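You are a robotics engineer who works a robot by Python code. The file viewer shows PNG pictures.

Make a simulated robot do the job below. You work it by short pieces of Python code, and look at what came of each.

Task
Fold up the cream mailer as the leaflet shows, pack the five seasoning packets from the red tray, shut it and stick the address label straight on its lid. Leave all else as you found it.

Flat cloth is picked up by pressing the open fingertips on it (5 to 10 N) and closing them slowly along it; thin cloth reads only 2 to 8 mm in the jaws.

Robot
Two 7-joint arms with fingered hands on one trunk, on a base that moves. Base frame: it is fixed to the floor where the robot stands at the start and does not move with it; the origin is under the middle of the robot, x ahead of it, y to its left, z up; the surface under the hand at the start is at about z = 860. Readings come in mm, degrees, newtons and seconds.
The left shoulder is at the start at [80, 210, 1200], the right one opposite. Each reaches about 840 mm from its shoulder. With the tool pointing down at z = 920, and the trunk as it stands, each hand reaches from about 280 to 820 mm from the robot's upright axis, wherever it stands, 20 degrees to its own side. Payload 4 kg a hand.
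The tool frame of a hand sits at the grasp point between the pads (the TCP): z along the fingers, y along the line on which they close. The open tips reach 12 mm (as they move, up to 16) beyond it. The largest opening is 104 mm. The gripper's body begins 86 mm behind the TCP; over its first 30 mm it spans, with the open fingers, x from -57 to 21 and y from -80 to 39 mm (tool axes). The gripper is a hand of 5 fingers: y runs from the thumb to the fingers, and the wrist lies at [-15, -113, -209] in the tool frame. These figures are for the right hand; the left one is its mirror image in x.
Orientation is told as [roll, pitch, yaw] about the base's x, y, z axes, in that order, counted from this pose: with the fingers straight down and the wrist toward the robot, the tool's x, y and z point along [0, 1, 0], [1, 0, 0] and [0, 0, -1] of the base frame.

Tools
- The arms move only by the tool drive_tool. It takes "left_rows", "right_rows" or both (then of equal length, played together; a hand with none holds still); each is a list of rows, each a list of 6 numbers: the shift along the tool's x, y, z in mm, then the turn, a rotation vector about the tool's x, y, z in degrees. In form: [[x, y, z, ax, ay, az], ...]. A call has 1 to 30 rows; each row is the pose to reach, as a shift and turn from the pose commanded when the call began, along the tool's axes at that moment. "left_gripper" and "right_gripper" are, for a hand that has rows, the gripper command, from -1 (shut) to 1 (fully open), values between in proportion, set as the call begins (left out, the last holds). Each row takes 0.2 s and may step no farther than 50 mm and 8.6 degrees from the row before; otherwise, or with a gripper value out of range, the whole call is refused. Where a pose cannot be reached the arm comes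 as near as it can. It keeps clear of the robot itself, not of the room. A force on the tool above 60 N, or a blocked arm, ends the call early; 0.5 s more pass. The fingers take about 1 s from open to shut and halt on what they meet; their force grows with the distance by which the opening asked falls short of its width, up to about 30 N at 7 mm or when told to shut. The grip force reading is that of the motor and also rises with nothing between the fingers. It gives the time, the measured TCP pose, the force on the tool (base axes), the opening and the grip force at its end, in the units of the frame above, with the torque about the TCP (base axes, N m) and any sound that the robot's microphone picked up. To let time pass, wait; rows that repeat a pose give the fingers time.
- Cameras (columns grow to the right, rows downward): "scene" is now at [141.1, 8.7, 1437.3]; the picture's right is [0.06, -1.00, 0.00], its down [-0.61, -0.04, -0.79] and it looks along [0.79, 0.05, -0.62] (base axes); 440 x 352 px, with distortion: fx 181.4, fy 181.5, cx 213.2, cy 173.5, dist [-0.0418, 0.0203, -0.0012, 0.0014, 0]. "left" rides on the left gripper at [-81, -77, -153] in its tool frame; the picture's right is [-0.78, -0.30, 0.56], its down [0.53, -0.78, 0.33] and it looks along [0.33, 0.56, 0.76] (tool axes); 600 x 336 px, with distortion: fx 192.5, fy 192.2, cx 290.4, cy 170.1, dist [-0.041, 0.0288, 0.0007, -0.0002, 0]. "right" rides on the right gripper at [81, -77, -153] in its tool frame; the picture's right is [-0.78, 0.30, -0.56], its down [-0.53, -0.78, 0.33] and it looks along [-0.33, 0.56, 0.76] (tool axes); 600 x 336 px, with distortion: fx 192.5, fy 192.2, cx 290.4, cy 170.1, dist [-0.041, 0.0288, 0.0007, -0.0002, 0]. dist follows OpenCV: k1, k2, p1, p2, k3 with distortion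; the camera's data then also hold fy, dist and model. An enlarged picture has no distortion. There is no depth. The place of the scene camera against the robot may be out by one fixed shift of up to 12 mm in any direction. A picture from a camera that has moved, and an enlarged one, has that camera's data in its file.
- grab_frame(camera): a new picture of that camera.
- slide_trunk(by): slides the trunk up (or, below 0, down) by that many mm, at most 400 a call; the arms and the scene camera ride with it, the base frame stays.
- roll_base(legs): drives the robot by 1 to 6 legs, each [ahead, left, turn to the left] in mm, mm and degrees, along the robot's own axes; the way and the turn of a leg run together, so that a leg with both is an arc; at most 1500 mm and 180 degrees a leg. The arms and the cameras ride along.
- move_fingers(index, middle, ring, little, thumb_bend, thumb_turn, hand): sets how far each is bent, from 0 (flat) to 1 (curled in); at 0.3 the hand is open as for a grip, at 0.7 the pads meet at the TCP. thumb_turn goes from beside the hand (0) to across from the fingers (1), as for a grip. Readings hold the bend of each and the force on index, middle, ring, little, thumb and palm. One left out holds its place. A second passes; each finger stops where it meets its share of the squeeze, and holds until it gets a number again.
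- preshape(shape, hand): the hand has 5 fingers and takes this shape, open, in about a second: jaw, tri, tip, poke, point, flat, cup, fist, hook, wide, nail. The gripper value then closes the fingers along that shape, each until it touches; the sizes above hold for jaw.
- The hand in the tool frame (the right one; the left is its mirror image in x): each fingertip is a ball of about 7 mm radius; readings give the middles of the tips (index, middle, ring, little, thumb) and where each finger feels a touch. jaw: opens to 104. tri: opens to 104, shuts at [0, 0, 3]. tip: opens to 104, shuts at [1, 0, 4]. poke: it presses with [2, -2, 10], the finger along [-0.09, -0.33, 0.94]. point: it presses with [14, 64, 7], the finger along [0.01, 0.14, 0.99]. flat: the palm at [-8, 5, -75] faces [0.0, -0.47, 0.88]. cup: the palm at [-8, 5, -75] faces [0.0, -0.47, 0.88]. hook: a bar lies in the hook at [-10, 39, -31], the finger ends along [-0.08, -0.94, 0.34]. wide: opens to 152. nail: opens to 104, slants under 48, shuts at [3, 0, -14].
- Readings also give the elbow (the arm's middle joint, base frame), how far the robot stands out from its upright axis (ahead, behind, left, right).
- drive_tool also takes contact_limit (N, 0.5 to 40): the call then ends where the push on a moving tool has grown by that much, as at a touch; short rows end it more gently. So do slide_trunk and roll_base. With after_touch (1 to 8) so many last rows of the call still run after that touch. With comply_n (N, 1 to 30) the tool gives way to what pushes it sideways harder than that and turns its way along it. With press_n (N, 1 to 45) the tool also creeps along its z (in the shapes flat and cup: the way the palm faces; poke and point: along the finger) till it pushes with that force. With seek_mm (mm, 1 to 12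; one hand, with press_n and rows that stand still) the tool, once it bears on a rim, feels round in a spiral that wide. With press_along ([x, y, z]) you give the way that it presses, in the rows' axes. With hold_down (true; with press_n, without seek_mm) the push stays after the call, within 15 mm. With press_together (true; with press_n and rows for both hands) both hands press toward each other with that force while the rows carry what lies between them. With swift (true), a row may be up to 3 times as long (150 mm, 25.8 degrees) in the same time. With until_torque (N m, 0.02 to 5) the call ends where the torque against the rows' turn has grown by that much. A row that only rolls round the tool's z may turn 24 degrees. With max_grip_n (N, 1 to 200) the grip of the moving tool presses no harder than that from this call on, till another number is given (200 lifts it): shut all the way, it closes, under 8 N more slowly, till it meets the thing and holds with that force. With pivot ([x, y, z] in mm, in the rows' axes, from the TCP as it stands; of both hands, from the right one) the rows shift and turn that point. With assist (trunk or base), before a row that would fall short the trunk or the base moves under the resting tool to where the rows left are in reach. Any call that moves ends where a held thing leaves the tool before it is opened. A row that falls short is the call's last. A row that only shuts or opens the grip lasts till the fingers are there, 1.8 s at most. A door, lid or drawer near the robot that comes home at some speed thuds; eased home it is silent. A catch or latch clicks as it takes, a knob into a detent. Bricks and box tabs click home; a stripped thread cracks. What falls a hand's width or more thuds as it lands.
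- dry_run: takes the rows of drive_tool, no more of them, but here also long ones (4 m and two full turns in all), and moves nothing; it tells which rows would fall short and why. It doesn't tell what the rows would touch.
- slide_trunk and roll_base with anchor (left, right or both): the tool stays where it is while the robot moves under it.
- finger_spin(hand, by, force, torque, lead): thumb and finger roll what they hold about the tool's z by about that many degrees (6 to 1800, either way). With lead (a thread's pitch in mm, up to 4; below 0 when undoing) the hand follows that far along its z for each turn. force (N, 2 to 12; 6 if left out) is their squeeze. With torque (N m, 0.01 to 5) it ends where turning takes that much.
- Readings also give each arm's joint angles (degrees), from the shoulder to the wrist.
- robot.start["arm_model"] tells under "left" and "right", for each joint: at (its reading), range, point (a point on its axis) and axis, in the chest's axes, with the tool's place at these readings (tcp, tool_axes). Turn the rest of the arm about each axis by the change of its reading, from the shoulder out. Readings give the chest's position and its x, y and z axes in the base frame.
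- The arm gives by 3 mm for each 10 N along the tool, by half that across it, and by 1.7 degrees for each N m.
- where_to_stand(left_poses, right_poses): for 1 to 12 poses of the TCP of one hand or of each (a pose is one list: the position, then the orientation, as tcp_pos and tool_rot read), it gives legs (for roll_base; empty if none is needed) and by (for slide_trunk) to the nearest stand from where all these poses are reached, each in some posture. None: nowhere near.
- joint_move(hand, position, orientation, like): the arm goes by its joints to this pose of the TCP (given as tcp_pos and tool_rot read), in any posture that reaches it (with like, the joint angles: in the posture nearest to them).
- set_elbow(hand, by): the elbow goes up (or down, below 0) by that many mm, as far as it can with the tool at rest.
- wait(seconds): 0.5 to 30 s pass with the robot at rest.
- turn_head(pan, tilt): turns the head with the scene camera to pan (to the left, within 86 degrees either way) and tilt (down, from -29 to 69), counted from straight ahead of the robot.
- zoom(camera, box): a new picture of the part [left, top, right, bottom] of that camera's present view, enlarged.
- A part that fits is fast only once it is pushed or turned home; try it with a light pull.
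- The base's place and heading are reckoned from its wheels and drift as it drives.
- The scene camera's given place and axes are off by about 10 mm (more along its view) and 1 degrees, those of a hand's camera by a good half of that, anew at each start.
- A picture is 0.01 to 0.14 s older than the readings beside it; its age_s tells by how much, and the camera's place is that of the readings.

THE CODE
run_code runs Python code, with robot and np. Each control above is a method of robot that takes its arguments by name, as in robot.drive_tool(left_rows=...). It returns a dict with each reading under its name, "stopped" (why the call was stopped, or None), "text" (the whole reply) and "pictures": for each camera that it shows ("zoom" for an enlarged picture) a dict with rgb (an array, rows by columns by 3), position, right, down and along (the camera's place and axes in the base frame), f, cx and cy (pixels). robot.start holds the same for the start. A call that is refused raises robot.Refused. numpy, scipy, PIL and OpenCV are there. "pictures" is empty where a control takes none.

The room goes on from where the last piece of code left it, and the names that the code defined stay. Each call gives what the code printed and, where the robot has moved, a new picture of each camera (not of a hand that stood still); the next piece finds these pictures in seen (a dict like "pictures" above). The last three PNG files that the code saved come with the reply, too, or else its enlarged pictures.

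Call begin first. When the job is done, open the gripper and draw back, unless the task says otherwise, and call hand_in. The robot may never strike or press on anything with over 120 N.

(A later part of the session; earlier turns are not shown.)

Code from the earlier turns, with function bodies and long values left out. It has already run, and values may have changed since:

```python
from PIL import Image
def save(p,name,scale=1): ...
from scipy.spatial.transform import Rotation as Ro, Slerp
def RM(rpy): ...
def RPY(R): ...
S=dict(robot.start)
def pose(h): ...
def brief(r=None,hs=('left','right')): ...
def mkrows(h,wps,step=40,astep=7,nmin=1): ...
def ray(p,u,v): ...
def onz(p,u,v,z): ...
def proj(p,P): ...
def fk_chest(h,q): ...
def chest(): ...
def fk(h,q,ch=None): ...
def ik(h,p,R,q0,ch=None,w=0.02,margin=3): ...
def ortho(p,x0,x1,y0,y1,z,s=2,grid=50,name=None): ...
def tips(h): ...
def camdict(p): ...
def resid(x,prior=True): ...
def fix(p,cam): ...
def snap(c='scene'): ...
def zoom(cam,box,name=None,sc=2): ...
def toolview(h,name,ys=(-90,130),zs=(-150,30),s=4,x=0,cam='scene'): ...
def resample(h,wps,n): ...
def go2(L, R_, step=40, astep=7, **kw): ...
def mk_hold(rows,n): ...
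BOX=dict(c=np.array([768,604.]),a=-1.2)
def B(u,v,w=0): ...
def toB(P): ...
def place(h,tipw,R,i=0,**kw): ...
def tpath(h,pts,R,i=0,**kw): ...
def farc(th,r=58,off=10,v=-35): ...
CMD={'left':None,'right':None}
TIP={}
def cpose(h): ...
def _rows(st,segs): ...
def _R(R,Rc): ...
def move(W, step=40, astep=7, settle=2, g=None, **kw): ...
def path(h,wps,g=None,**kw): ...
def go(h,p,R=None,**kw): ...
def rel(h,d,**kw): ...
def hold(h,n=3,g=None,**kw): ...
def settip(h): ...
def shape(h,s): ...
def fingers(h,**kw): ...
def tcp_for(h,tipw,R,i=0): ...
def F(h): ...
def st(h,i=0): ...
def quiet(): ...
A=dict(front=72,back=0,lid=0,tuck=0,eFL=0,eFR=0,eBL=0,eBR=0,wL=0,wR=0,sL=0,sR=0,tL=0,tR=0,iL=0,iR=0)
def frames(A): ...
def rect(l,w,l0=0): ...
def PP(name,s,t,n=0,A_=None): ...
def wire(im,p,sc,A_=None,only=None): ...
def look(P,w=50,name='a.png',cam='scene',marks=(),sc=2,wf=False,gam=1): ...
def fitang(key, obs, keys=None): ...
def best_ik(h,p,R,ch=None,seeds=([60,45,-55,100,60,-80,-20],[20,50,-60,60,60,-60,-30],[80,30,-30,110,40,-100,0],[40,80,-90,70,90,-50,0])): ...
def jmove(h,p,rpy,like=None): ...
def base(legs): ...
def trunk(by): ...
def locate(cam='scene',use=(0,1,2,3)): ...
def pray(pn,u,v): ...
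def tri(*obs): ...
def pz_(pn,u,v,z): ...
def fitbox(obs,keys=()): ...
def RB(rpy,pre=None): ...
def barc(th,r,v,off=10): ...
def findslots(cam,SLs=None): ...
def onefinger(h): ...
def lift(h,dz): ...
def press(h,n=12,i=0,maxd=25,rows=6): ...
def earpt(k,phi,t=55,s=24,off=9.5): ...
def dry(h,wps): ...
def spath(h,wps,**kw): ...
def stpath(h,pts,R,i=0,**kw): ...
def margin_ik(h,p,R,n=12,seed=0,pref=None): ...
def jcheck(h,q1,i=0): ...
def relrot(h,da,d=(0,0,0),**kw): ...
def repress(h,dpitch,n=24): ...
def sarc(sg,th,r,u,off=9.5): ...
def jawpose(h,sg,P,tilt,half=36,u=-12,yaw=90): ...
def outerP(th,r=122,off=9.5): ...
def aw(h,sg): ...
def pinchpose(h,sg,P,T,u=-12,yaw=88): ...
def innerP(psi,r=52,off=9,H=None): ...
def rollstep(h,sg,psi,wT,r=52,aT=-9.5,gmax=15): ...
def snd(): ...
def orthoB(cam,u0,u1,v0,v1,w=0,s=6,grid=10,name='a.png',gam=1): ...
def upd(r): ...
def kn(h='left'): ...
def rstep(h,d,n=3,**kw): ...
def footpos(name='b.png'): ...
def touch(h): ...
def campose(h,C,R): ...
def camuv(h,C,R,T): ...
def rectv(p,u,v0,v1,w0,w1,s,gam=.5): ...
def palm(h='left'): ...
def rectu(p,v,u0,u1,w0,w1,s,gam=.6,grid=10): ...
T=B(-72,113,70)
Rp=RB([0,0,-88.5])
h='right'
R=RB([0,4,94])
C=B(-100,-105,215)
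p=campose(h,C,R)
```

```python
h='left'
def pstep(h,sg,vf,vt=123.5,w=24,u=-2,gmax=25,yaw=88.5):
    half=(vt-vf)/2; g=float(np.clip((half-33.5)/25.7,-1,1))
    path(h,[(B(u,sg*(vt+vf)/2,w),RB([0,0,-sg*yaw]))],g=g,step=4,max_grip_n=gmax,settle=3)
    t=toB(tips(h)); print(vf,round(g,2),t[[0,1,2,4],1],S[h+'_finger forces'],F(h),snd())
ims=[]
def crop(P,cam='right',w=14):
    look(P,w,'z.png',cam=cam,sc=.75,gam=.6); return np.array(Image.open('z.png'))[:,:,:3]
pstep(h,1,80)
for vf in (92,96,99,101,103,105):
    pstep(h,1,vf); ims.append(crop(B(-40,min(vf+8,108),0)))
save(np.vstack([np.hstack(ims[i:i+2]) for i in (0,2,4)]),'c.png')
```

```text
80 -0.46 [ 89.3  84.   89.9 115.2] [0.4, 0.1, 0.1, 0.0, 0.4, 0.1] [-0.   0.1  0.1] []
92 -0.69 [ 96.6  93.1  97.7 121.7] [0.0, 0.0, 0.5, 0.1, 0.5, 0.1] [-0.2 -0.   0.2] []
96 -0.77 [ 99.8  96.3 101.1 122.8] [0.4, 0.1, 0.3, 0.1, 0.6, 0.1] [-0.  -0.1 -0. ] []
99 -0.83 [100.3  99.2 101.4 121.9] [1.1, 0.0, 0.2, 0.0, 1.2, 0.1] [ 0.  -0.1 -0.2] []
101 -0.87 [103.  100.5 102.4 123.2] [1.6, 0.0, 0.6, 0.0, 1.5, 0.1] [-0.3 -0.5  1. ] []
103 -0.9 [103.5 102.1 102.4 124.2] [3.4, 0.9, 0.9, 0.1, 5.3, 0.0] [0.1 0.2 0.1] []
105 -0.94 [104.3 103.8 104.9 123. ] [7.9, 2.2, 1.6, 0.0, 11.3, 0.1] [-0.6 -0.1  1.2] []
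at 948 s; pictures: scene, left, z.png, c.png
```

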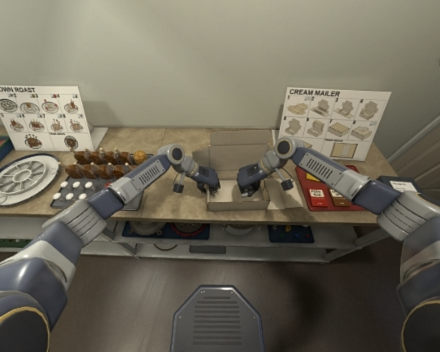

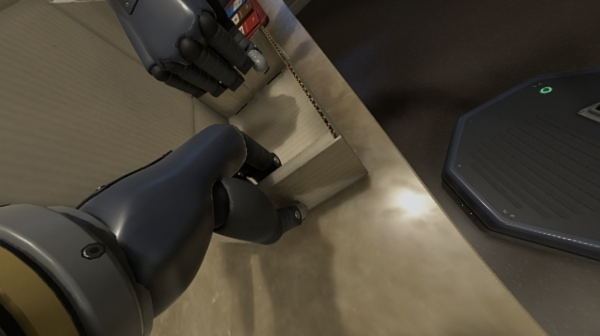

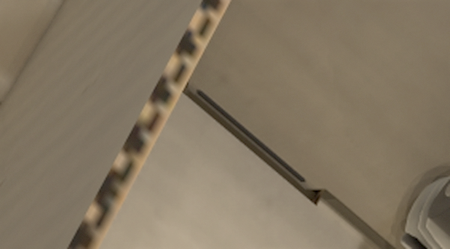

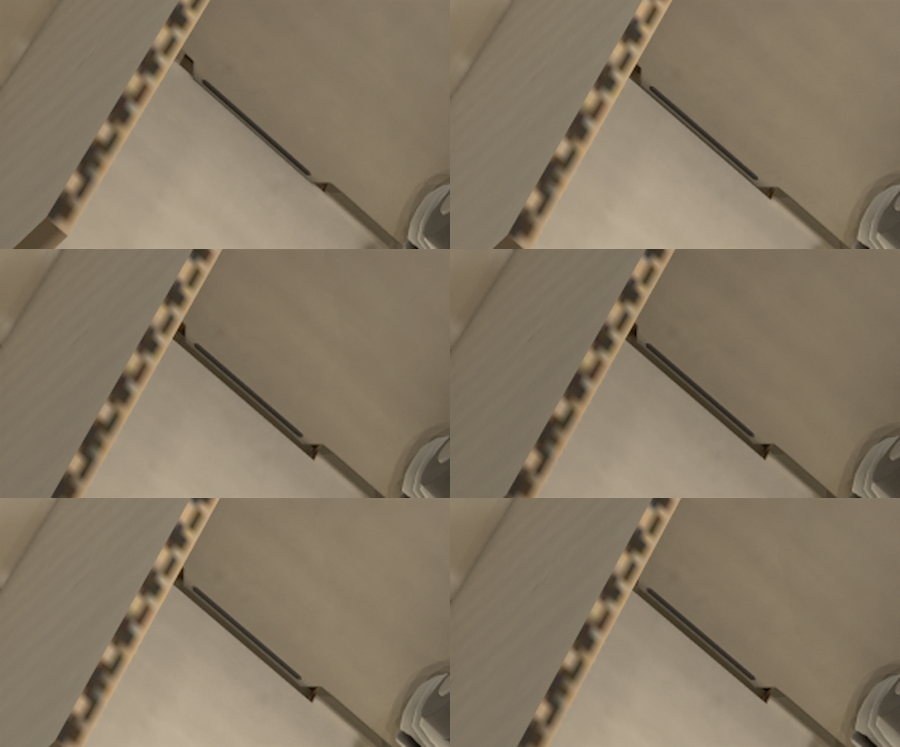

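```python
h='right'; rel(h,[0,0,90],step=25); spath(h,[(cpose(h)[0]+[-60,-150,30],RB([0,0,70]))],step=30)
look(B(0,0,40),60,'a.png',wf=True)
```

```text
at 952 s; pictures: scene, right, a.png
```

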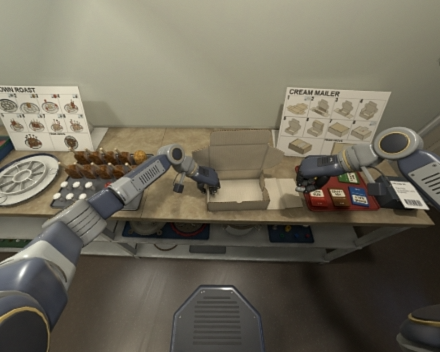

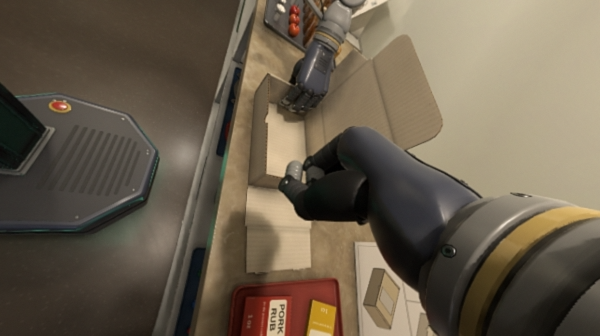

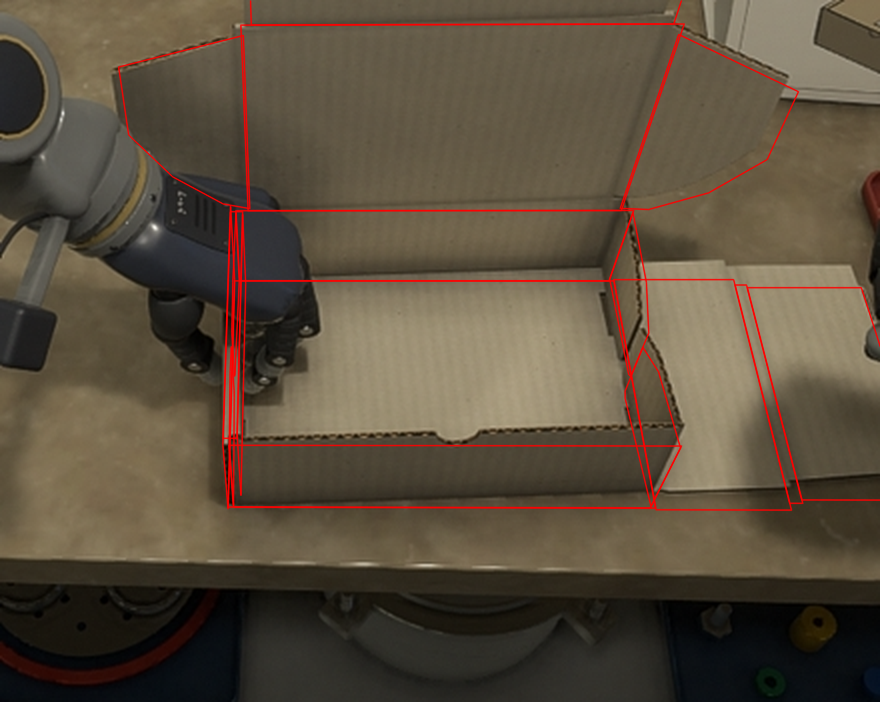

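```python
h='left'
p,R=cpose(h); Rz=lambda a:Ro.from_euler('z',a,degrees=True).as_matrix()
hold(h,4,g=-1,max_grip_n=18)
spath(h,[(p+[-5,30,0],Rz(-2)@R),(p+[-54,80,0],Rz(-6)@R)],step=6,astep=2)
print(pose(h)[0],F(h),S[h+'_finger forces'])
BOX['c']=np.array([653.,585.]); BOX['a']=-2
look(B(0,-30,40),62,'a.png',wf=False)
```

```text
[654.4 700.7 886.5] [ 0.5 -0.3  1.6] [12.2, 3.6, 0.7, 0.0, 16.6, 0.0]
at 957 s; pictures: scene, left, a.png
```

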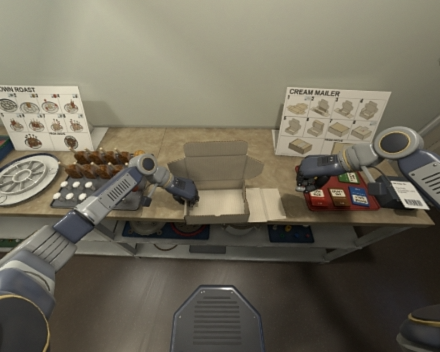

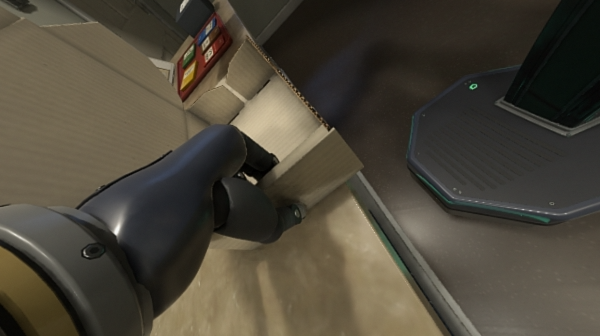

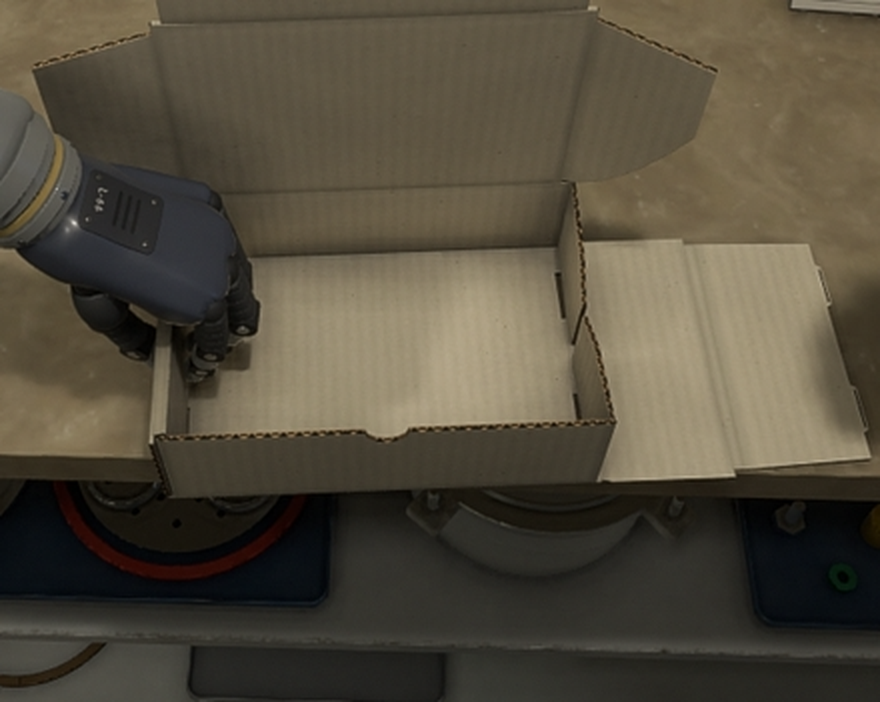

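```python
fitbox([('a','front',71,113,160,437),('a','front',71,-114.5,614,421),('a','sR',0,-75,600,480),('a','sR',71,-75,735,477),('a','sR',71,75,682,240),('a','lid',147,106,153,22),('a','lid',147,-106,597,8)],['front','back'])
h='left'; p,R=cpose(h)
spath(h,[(p+[0,0,0.5],Rz(-7)@R)],step=6,astep=1.5)
print(pose(h)[0],F(h),S[h+'_finger forces'])
look(B(0,-30,40),62,'a.png',wf=False)
```

```text
BOX [663.5 587. ] 2.45 {'front': 91.1, 'back': 90.6} res [-0.3 -0.4  2.9 -0.1  0.9  0.6 -3.2 -1.  -1.7  1.7 -1.5 -0.4  2.4 -0.2]
[654.6 699.5 888.2] [0.2 0.2 0. ] [12.6, 3.2, 1.8, 0.1, 17.7, 0.0]
at 959 s; pictures: scene, left, a.png
```

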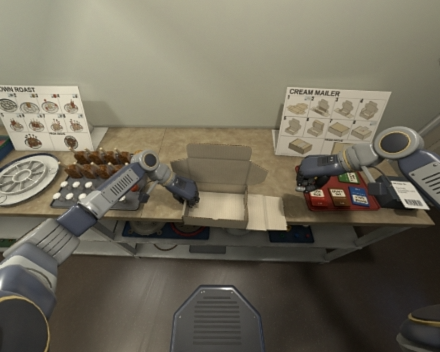

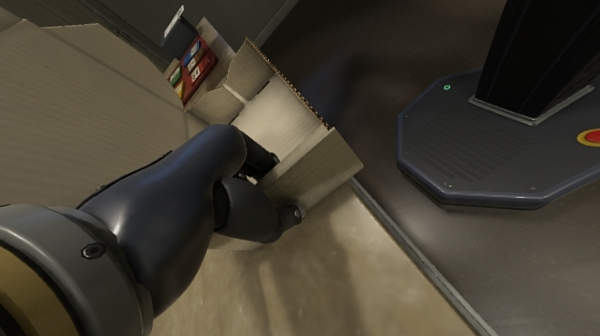

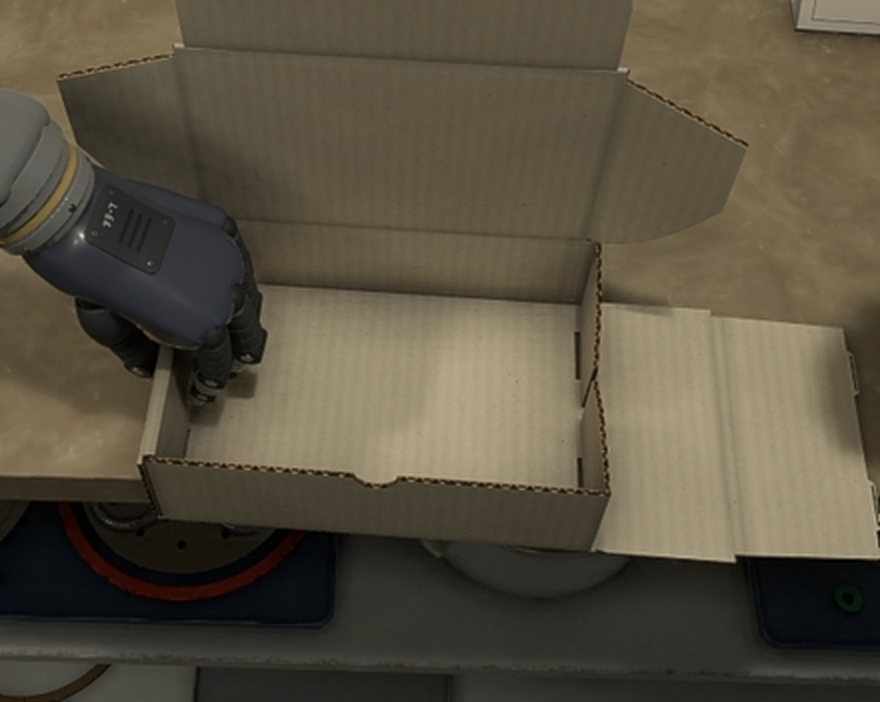

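```python
h='left'; rel(h,[8,0,-0.5],step=4)
hold(h,4,g=-0.9); hold(h,4,g=-0.75); hold(h,5,g=-0.4); print(toB(tips(h)),snd())
rel(h,[0,0,95],step=15)
BOX['c']=np.array([656.,586.]); BOX['a']=-4.7
look(B(0,-30,40),62,'a.png',wf=False)
look(B(0,108,0),16,'b.png',gam=.6,sc=1.5)
```

```text
[[ -6.   91.7  20.5]
 [ 10.2  88.8  20.8]
 [ 26.7  84.5  23.6]
 [ 41.6  79.2  36.5]
 [ 11.2 136.   20.8]] []
at 966 s; pictures: scene, left, a.png, b.png
```

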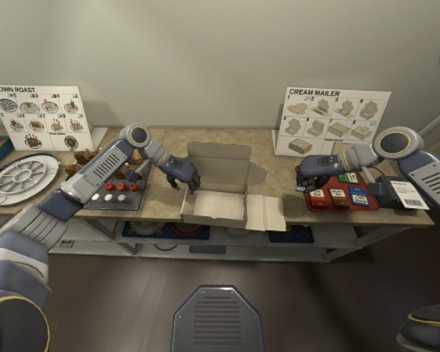

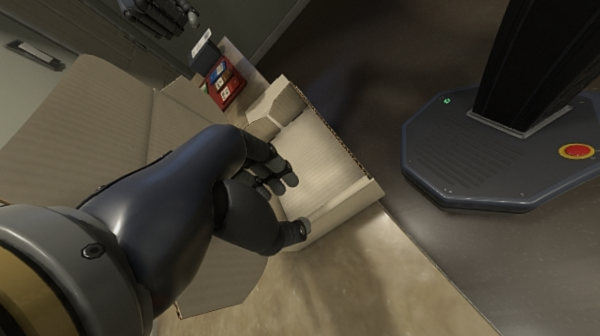

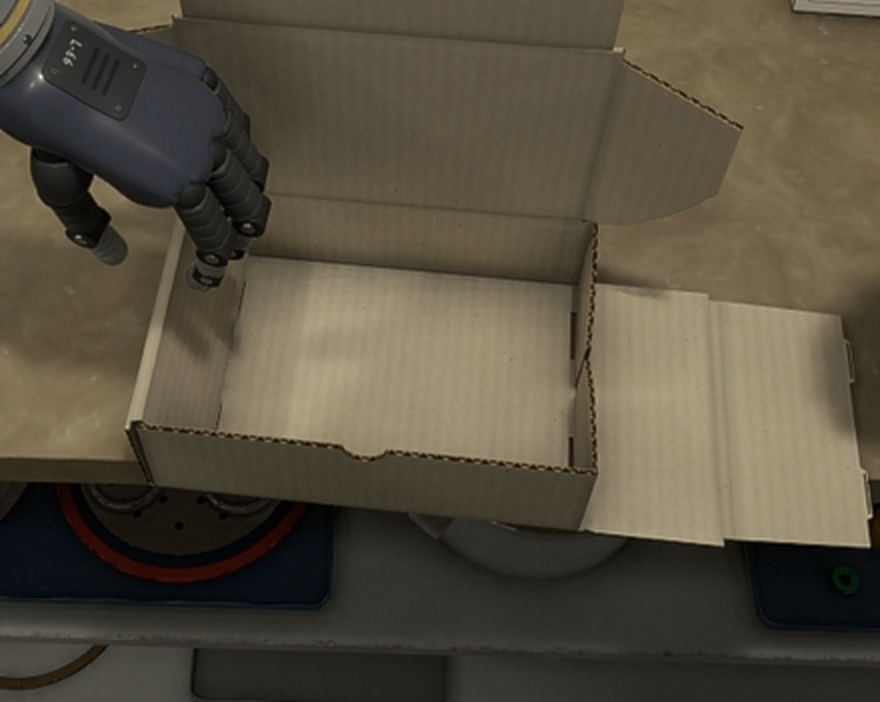

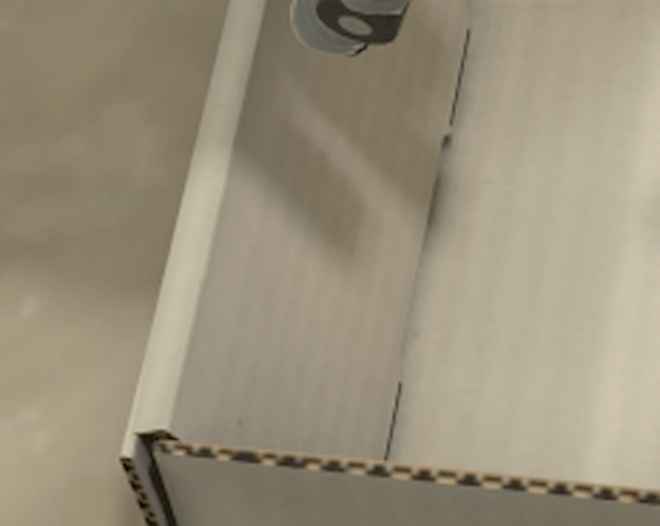

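```python
fitbox([('a','front',71,113,139,425),('a','front',71,-114.5,597,470),('a','sR',0,-75,585,530),('a','sR',71,-75,724,545),('a','sR',71,75,709,294),('a','lid',147,106,176,17),('a','lid',147,-106,623,50)],['front','back'])
h='left'; Rh=RB([0,0,-50])
spath(h,[(B(-5,40,125),Rh)],g=0,max_grip_n=200,step=25)
spath(h,[(B(-5,40,22),Rh)],step=15); settip(h)
print(toB(tips(h)),S[h+'_joint angles'])
press(h,24,maxd=22)
h='right'; onefinger(h)
look(B(0,-60,40),62,'a.png',wf=True)
```

```text
BOX [653.9 588.4] -5.75 {'front': 91.7, 'back': 90.7} res [ 2.2 -0.4  3.1  0.8 -0.5 -0.3 -3.  -1.  -3.1  2.  -2.  -0.9  2.5  0.3]
[[ 12.4  10.9  17.6]
 [ 26.3  21.8  18.2]
 [ 38.8  33.3  22.7]
 [ 52.3  39.9  34.7]
 [-26.   66.4  19.3]] [46.3, 38.8, -90.9, 88.7, 48.2, -52.1, -15.9]
press left [13.2  7.5  8.9] [-0.9  0.4 19.9] [1.2, 4.9, 0.0, 0.0, 19.0, 0.1] None
right [ 9.9 75.6 -5.9] [0.19, 0.93, 0.95, 0.96, 1.0, 1.0]
at 980 s; pictures: scene, right, left, a.png
```

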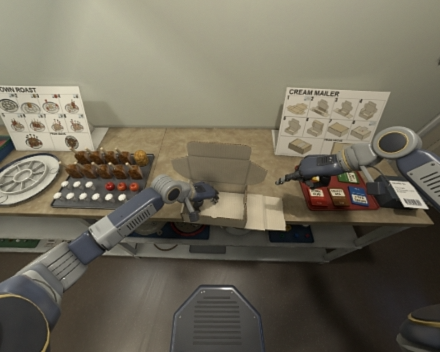

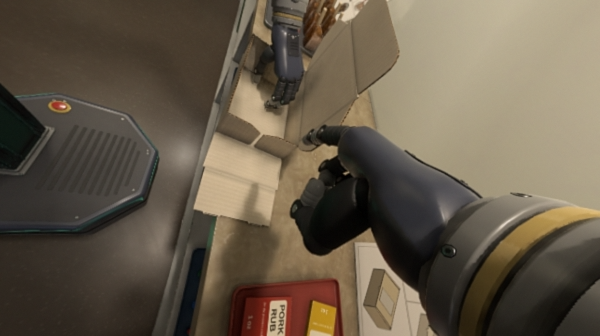

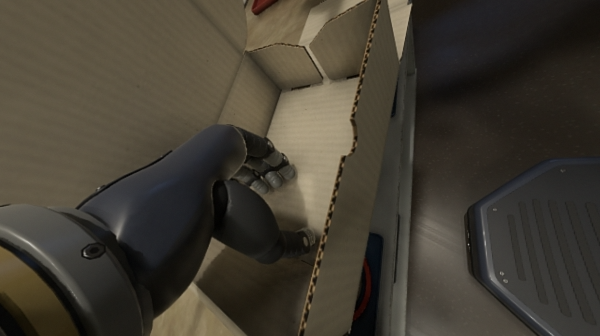

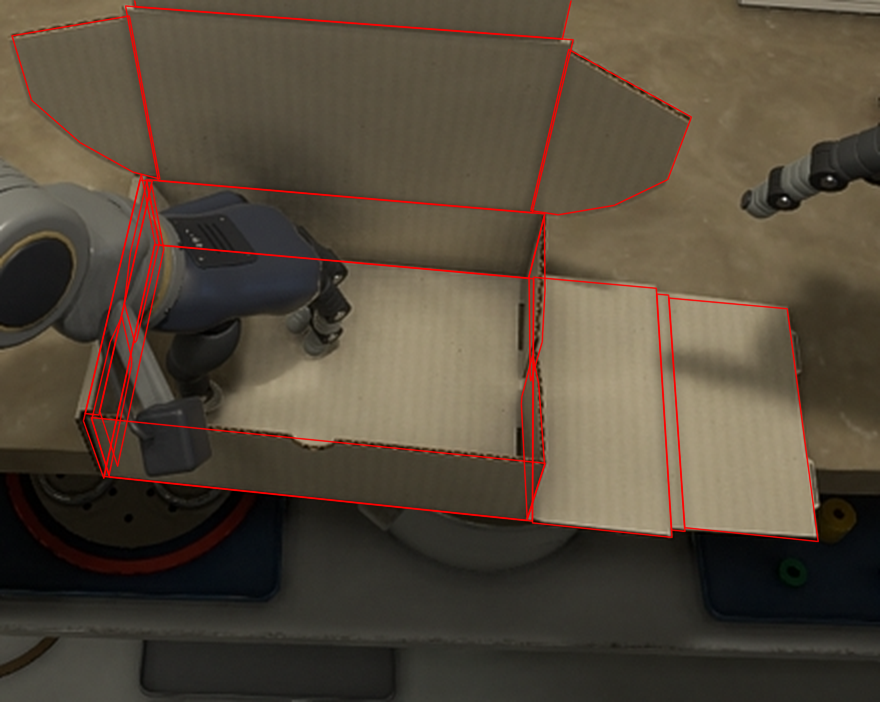

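```python
repress('left',2.5)
h='right'; shape(h,'jaw'); hold(h,6,g=-0.38); settip(h); print(TIP[h])
def wingpose(a,nI=-9,nT=9,dz=0,tilt=15):
    I=PP('wR',8,120,nI,{'wR':a}); Tb=PP('wR',52,110,nT,{'wR':a}); d=I-Tb
    dt=RM([0,-tilt,0])@(TIP[h][0]-TIP[h][4]); yaw=np.degrees(np.arctan2(d[1],d[0])-np.arctan2(dt[1],dt[0]))
    R=RM([0,-tilt,yaw]); mid=(TIP[h][0]+TIP[h][4])/2
    return (I+Tb)/2+[0,0,dz]-R@mid,R
w0=wingpose(15,-16,16,60); w1=wingpose(15,-16,16,0)
print(toB(w1[0]),RPY(w1[1]),toB(PP('wR',8,120)),toB(PP('wR',52,110)))
spath(h,[(cpose(h)[0]+[0,0,90],None),w0],step=30)
look(PP('wR',30,120),30,'a.png',wf=['wR','lid'],sc=1.5)
look(PP('wR',30,120),70,'r.png',cam='right',wf=['wR','lid'],sc=1.5)
print(toB(tips(h)))
```

```text
left [-2.5  2.1 23.9] [16.3, 7.7, 0.0, 0.1, 0.1, 0.0] [0.0, 0.2, -55.6]
[[  5.9  22.7   4.1]
 [-11.2  23.5   3.8]
 [-27.5  23.7   0.9]
 [-42.6  25.8 -12.1]
 [ -0.6 -22.7   2.2]]
[  65.6 -136.7  187.4] [  0. -15.  25.] [  70.6 -112.7  189.5] [  59.3 -155.2  179.3]
[[  80.8 -122.   247.4]
 [  90.2 -136.4  247.9]
 [  98.1 -150.7  250.8]
 [ 104.7 -164.3  263.9]
 [  45.4 -149.9  236.4]]
at 990 s; pictures: scene, right, a.png, r.png
```

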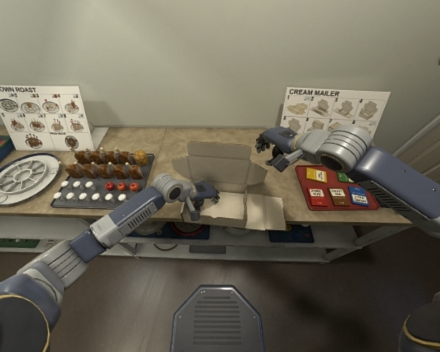

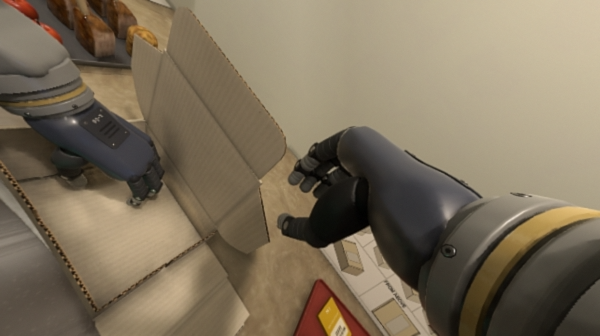

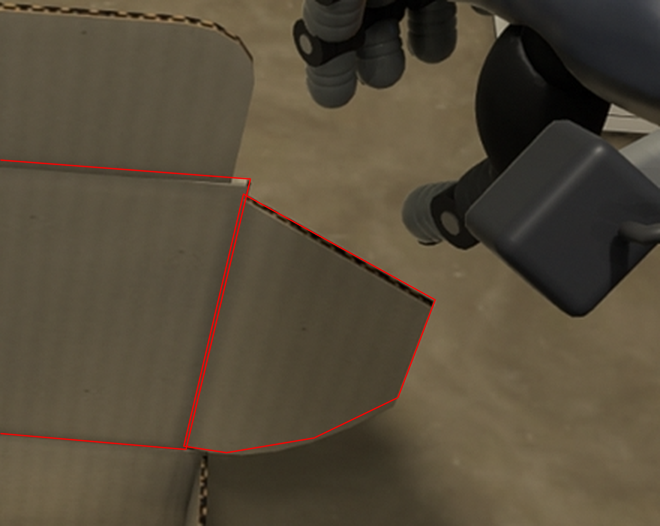

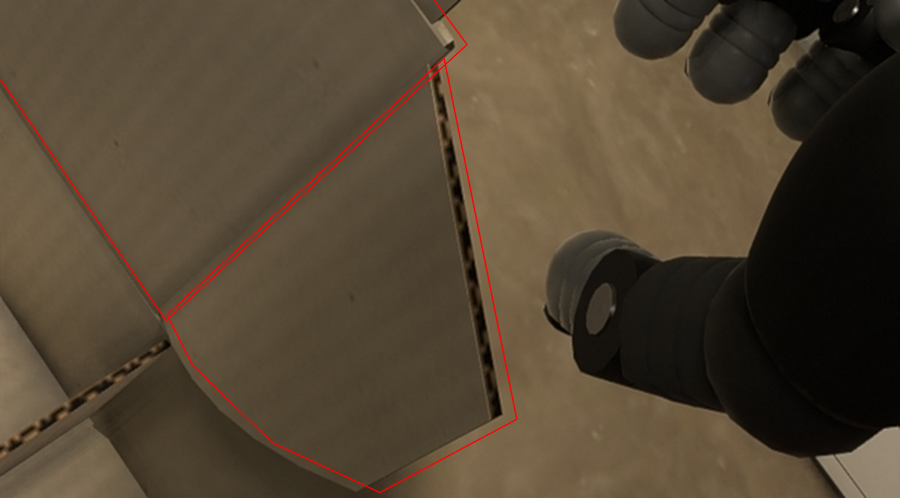

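```python
repress('left',-1.2)
h='right'
spath(h,[wingpose(15,-16,16,-6)],step=12); print(toB(tips(h))[[0,4]],S[h+'_finger forces'])
for a in (12,0,-10,-18):
    spath(h,[wingpose(a,-7.5,7.5,-6)],step=4,astep=5); print(a,toB(tips(h))[[0,4]].round(0).tolist(),S[h+'_finger forces'],F(h))
look(PP('wR',30,100),40,'a.png',wf=['wR','lid'],sc=1.5)
spath(h,[wingpose(0,-16,16,-6)],step=4,astep=5)
spath(h,[wingpose(0,-16,16,50)],step=15)
look(B(60,-60,130),55,'b.png',wf=True,sc=1.5)
```

```text
left [-2.3  1.3 23.7] [11.9, 8.0, 0.1, 0.0, 3.2, 0.0] [0.1, -0.3, -55.6]
[[  81.9 -119.2  182.6]
 [  46.4 -147.   171.6]] [0.0, 0.0, 0.1, 0.0, 0.1, 0.1]
12 [[81.0, -113.0, 185.0], [55.0, -154.0, 172.0]] [0.9, 0.0, 0.0, 0.1, 0.9, 0.0] [-0.   0.2  0.4]
0 [[80.0, -114.0, 185.0], [65.0, -158.0, 173.0]] [1.3, 0.0, 0.0, 0.1, 1.2, 0.0] [-0.   0.8  0.3]
-10 [[81.0, -111.0, 186.0], [74.0, -156.0, 175.0]] [1.3, 0.0, 0.0, 0.0, 1.2, 0.1] [0.  0.7 0.6]
-18 [[84.0, -112.0, 184.0], [83.0, -158.0, 174.0]] [1.5, 0.0, 0.0, 0.1, 1.6, 0.0] [-0.1  0.8  1.7]
at 1003 s; pictures: scene, right, a.png, b.png
```

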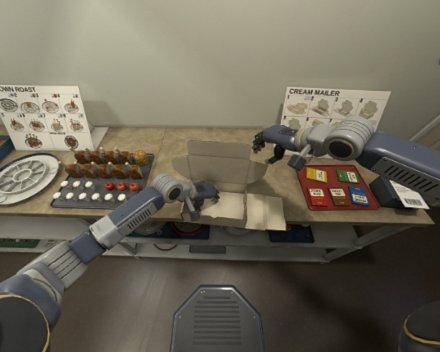

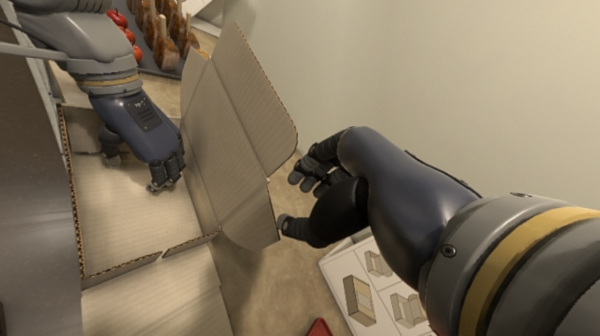

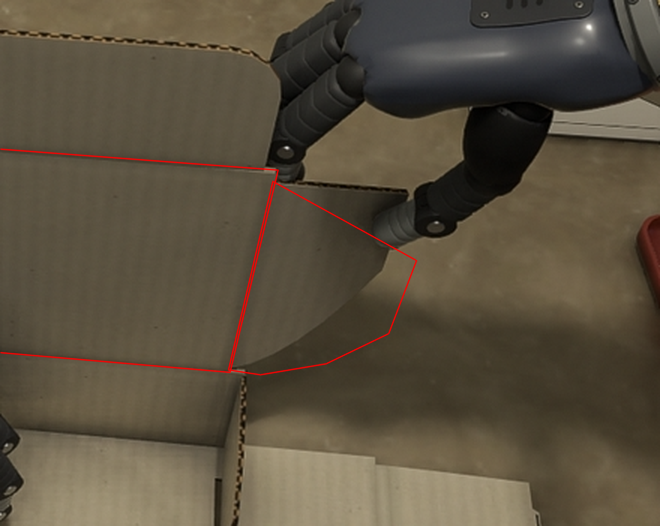

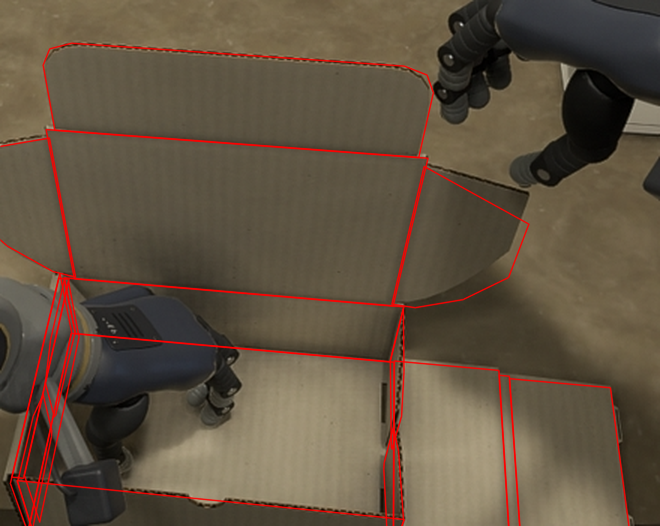

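```python
A['wR']=-5
h='right'
spath(h,[(B(-90,-260,230),RB([0,-25,20]))],step=30)
onefinger(h); upd(robot.wait(seconds=3)); settip(h); print(TIP[h][0],S[h+'_bend'])
R1=RB([0,-33,20])
pts=[B(-110,-216,60),B(-110,-216,-14),B(-50,-216,-14)]
ok=dry(h,[tcp_for(h,q,R1) for q in pts]+[tcp_for(h,sarc(-1,th,100,-50),R1) for th in (20,50,80,96)])
print(ok)
```

```text
right [ 11.5  89.  -16.6] [0.05, 0.93, 0.95, 0.96, 1.0, 1.0]
[ 12.4  96.9 -25. ] [0.0, 0.93, 0.95, 0.96, 1.0, 1.0]
True
at 1015 s; pictures: scene, right, left
```

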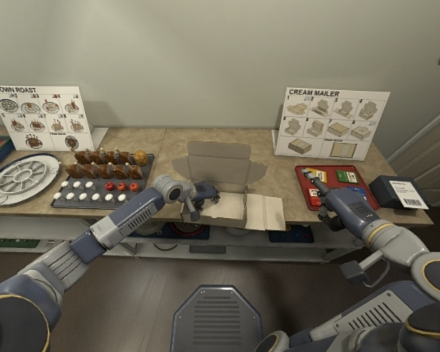

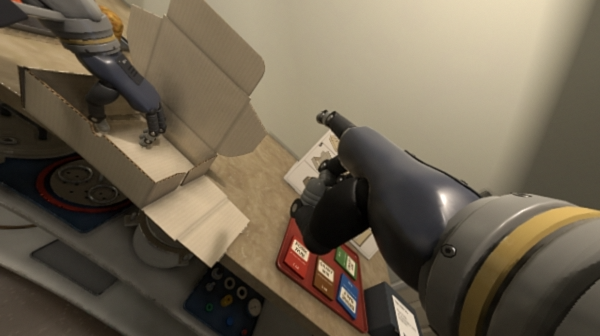

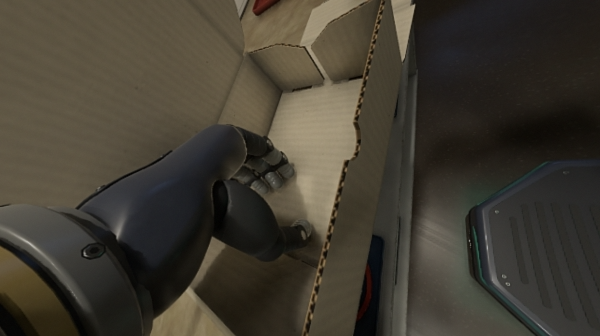

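```python
h='right'; print(S[h+'_joint angles'],S[h+'_elbow'])
stpath(h,pts[:2],R1,step=25); print(toB(tips(h))[0],F(h),S[h+'_joint angles'])
stpath(h,pts[2:],R1,step=10); print(toB(tips(h))[0],F(h))
look(B(-50,-200,0),30,'a.png',sc=1.5)
for th in (8,20,35):
    stpath(h,[sarc(-1,th,100,-50)],R1,step=8); print(th,toB(tips(h))[0],F(h),S[h+'_finger forces'][0],F('left'))
look(B(0,-130,40),50,'b.png',wf=True,sc=1.5)
```

```text
[67.7, -16.8, -13.7, 143.4, 51.8, -93.3, -49.5] [233.0, 470.3, 1040.8]
[-109.4 -217.4  -14.2] [-0.1 -0.2 -0.1] [71.7, -28.7, 8.7, 77.8, 76.0, -82.1, -130.2]
[ -49.5 -215.5  -12.6] [-0.1 -0.3 -0.7]
8 [ -48.5 -214.6    2.1] [ 0.  -0.4 -0.7] 0.5 [ 2.4 -2.9 23.8]
20 [ -49.3 -213.8   22.1] [-0.1 -0.1 -0.8] 1.0 [ 1.9 -3.3 23.9]
35 [ -49.  -203.4   59.4] [-0.2 -0.8 -0.8] 1.4 [ 1.6 -3.4 24. ]
at 1025 s; pictures: scene, right, a.png, b.png
```

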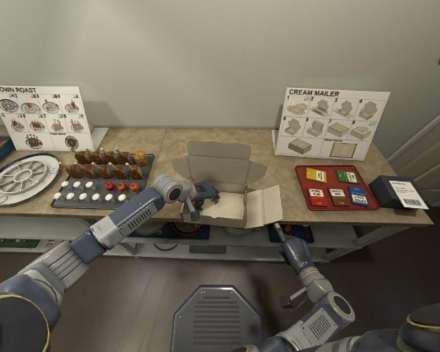

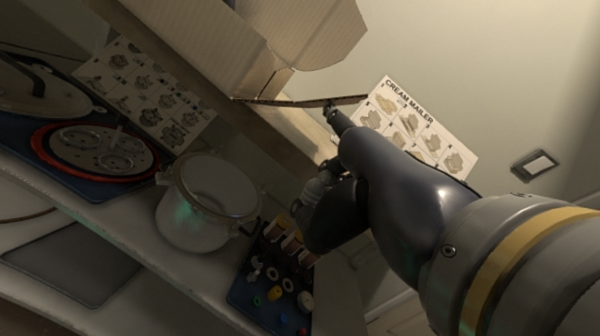

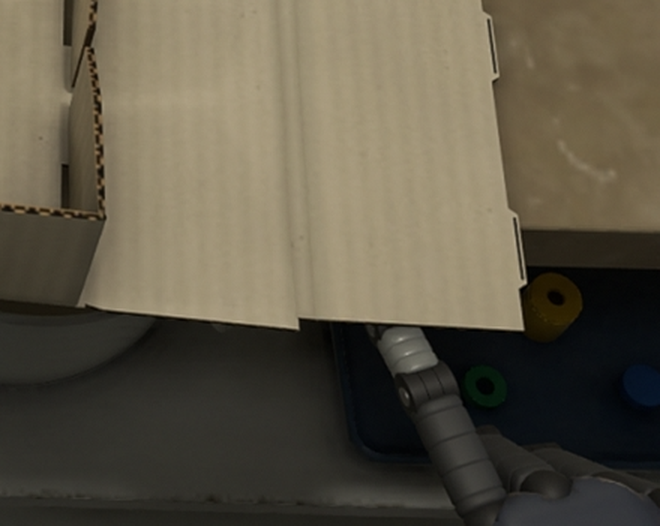

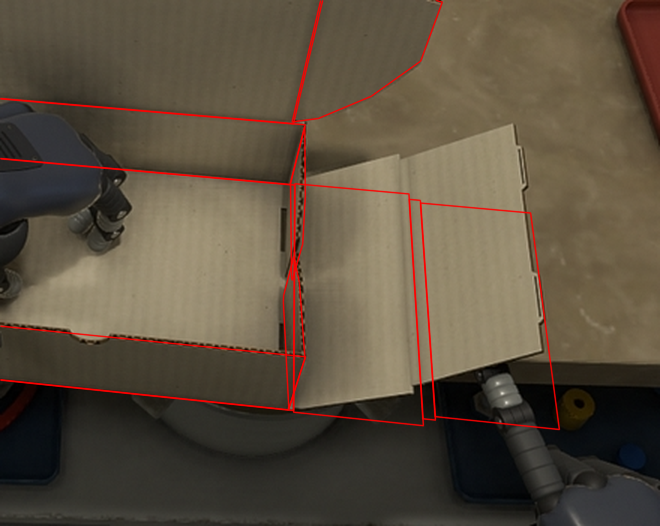

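```python
h='right'
for th in (50,65,80,90):
    stpath(h,[sarc(-1,th,100,-50)],R1,step=8); print(th,toB(tips(h))[0],F(h),S[h+'_finger forces'][0],F('left'),snd())
p=look(B(-72,-113,80),80,'r.png',cam='right',sc=1.5,gam=.6); print(toB(p['position']))
look(B(0,-110,80),45,'b.png',sc=1.5)
```

```text
50 [ -52.3 -179.9   78.6] [ 0.4 -0.8 -0.3] 0.9 [ 2.4 -3.5 23.9] []
65 [ -51.1 -172.2   78.1] [-0.4 -0.8 -0.3] 0.9 [ 2.3 -3.4 23.9] []
80 [ -54.  -136.4   90.7] [ 0.2 -1.2 -0. ] 0.9 [ 1.8 -3.4 24. ] []
90 [ -47.8 -128.7  106.9] [-0.2 -1.  -0.3] 0.6 [ 2.  -3.2 23.6] []
[-286.3 -136.9  109.7]
at 1033 s; pictures: scene, right, r.png, b.png
```

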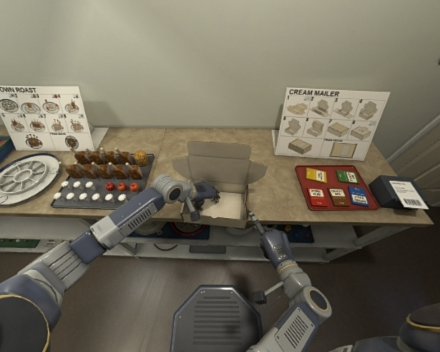

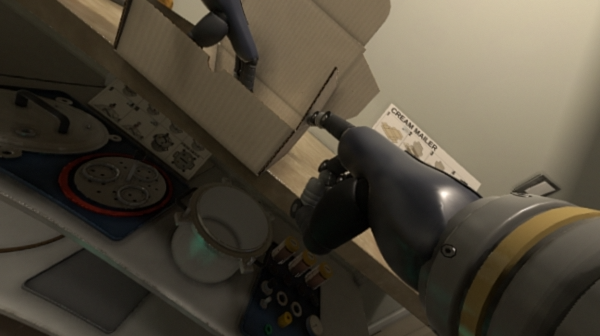

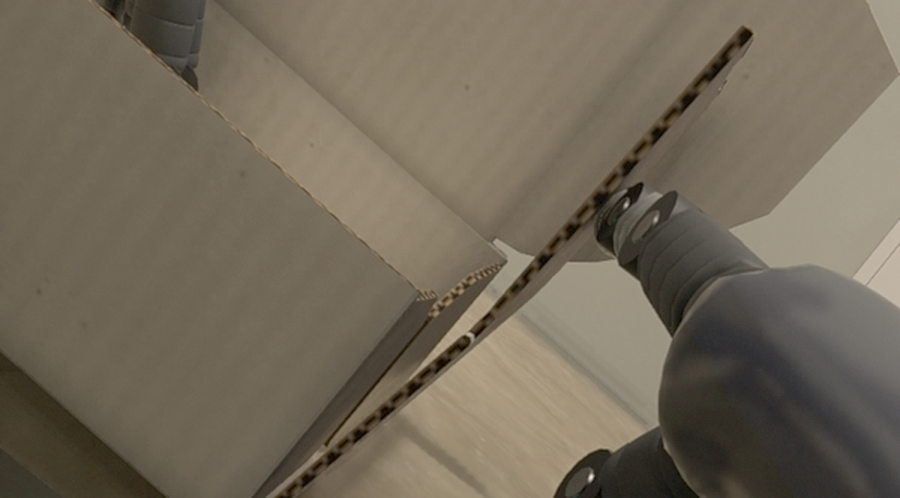

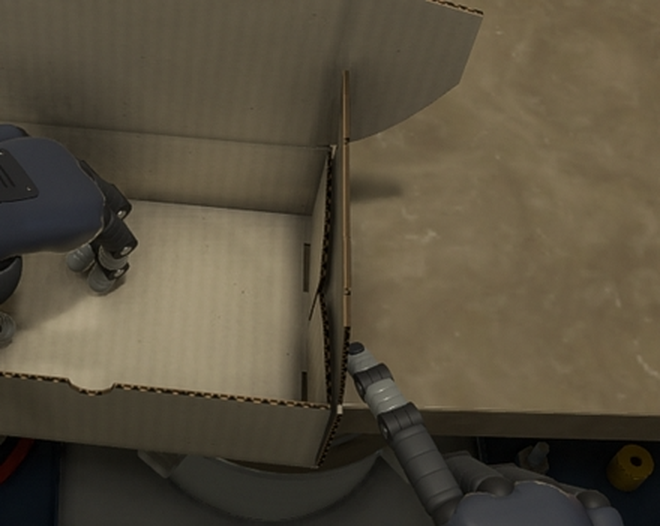

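```python
h='right'
def ipt(sg,psi,r,u,off=8.0,f=.57):
    t1=np.radians(min(psi*f,90)); t=np.radians(psi)
    H=np.array([6.3*np.sin(t1),69.6+6.3*np.cos(t1)]); P=H+r*np.array([np.sin(t),np.cos(t)])+off*np.array([-np.cos(t),np.sin(t)])
    return B(u,sg*(116-P[0]),P[1])
def prof(sg=-1,cam='right',s=8,v0=60,v1=135,w0=50,w1=110):
    p=look(B(-72,sg*(v0+v1)/2,(w0+w1)/2),50,'z.png',cam=cam,sc=1)
    return rectv(p,-72,min(sg*v0,sg*v1),max(sg*v0,sg*v1),w0,w1,s,gam=.55)
ims=[]
for psi in (10,25,45,65,85):
    stpath(h,[ipt(-1,psi,25,-32)],R1,step=4); print(psi,toB(ipt(-1,psi,25,-32)),toB(tips(h))[0],F(h),S[h+'_finger forces'][0],F('left'),snd())
    if psi>10: ims.append(prof(s=6))
save(np.vstack([np.hstack(ims[i:i+2]) for i in (0,2)]),'c.png')
look(B(0,-110,80),45,'b.png',sc=1.5)
```

```text
10 [ -32.  -118.9  101.9] [ -34.3 -117.2   94.4] [-0.1 -1.7  0.9] 0.7 [ 2.1 -3.3 23.6] []
25 [ -32.  -111.1  101.7] [ -30.2 -119.3  104.9] [ 0.  -1.4  1.9] 0.5 [ 2.1 -3.5 23.6] []
45 [ -32.  -101.3   98.6] [ -30.8 -106.4  100.4] [-0.5 -2.3  0.6] 3.4 [ 1.8 -2.9 23.5] []
65 [-32.  -92.9  92.4] [-33.1 -89.4 103.2] [ 0.8 -3.1  1.3] 2.6 [ 1.7 -3.  24.3] []
85 [-32.  -87.1  83.9] [-30.9 -95.2  84.9] [ 0.  -0.3  3.7] 5.3 [ 2.6 -3.9 23.4] []
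at 1043 s; pictures: scene, right, z.png, c.png, b.png
```

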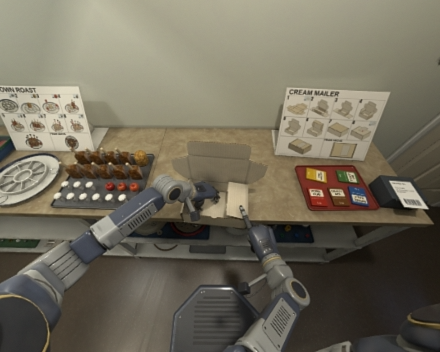

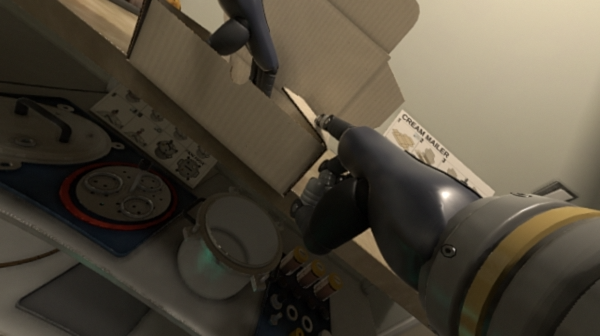

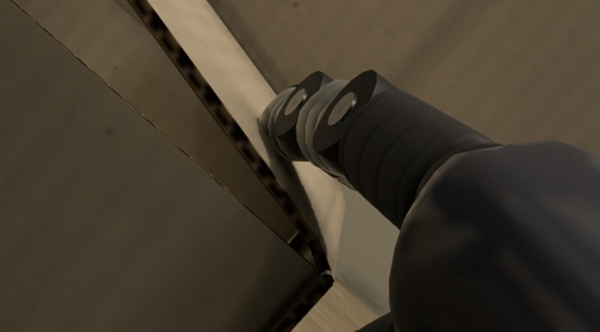

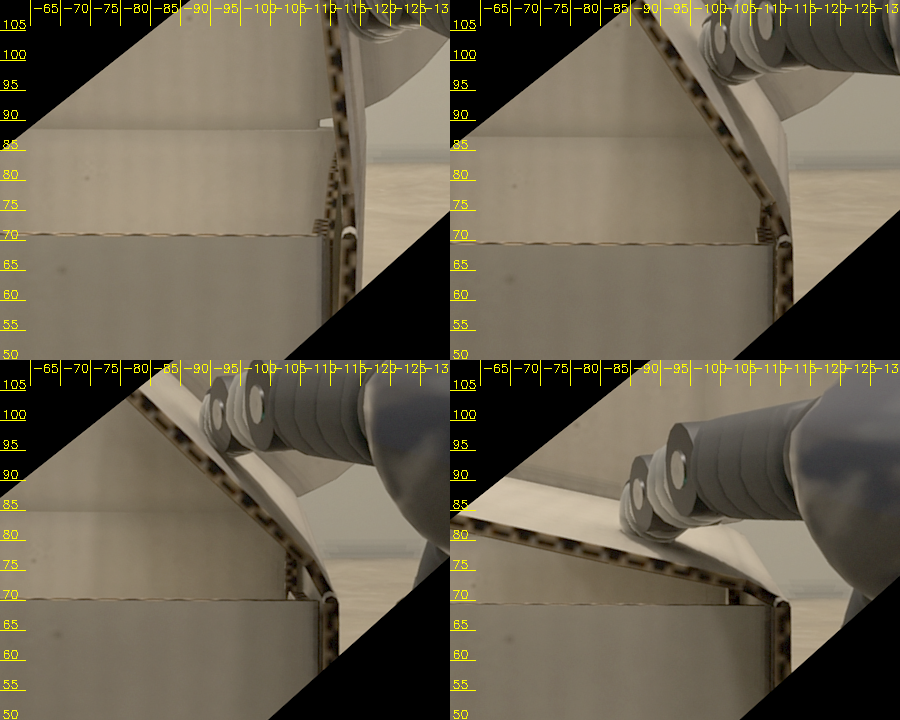

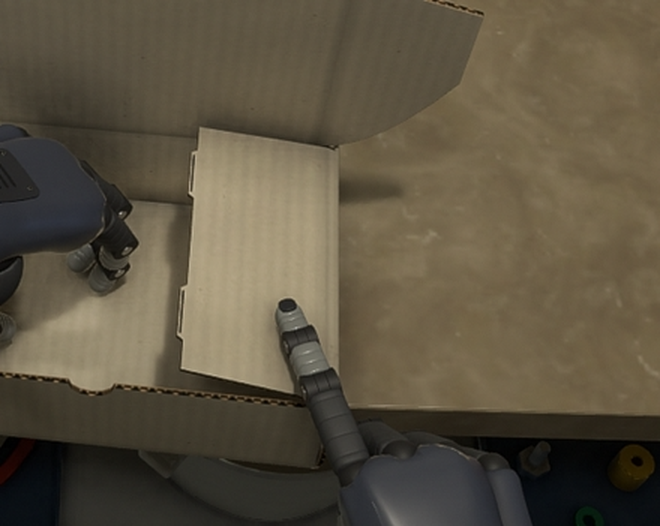

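```python
look(B(-72,-108,70),12,'a.png',sc=2,gam=.6)
look(B(72,-108,70),12,'b.png',sc=2,gam=.6)
p=look(B(-72,-108,70),14,'r.png',cam='right',sc=1.5,gam=.5)
```

```text
at 1043 s; pictures: a.png, b.png, r.png
```

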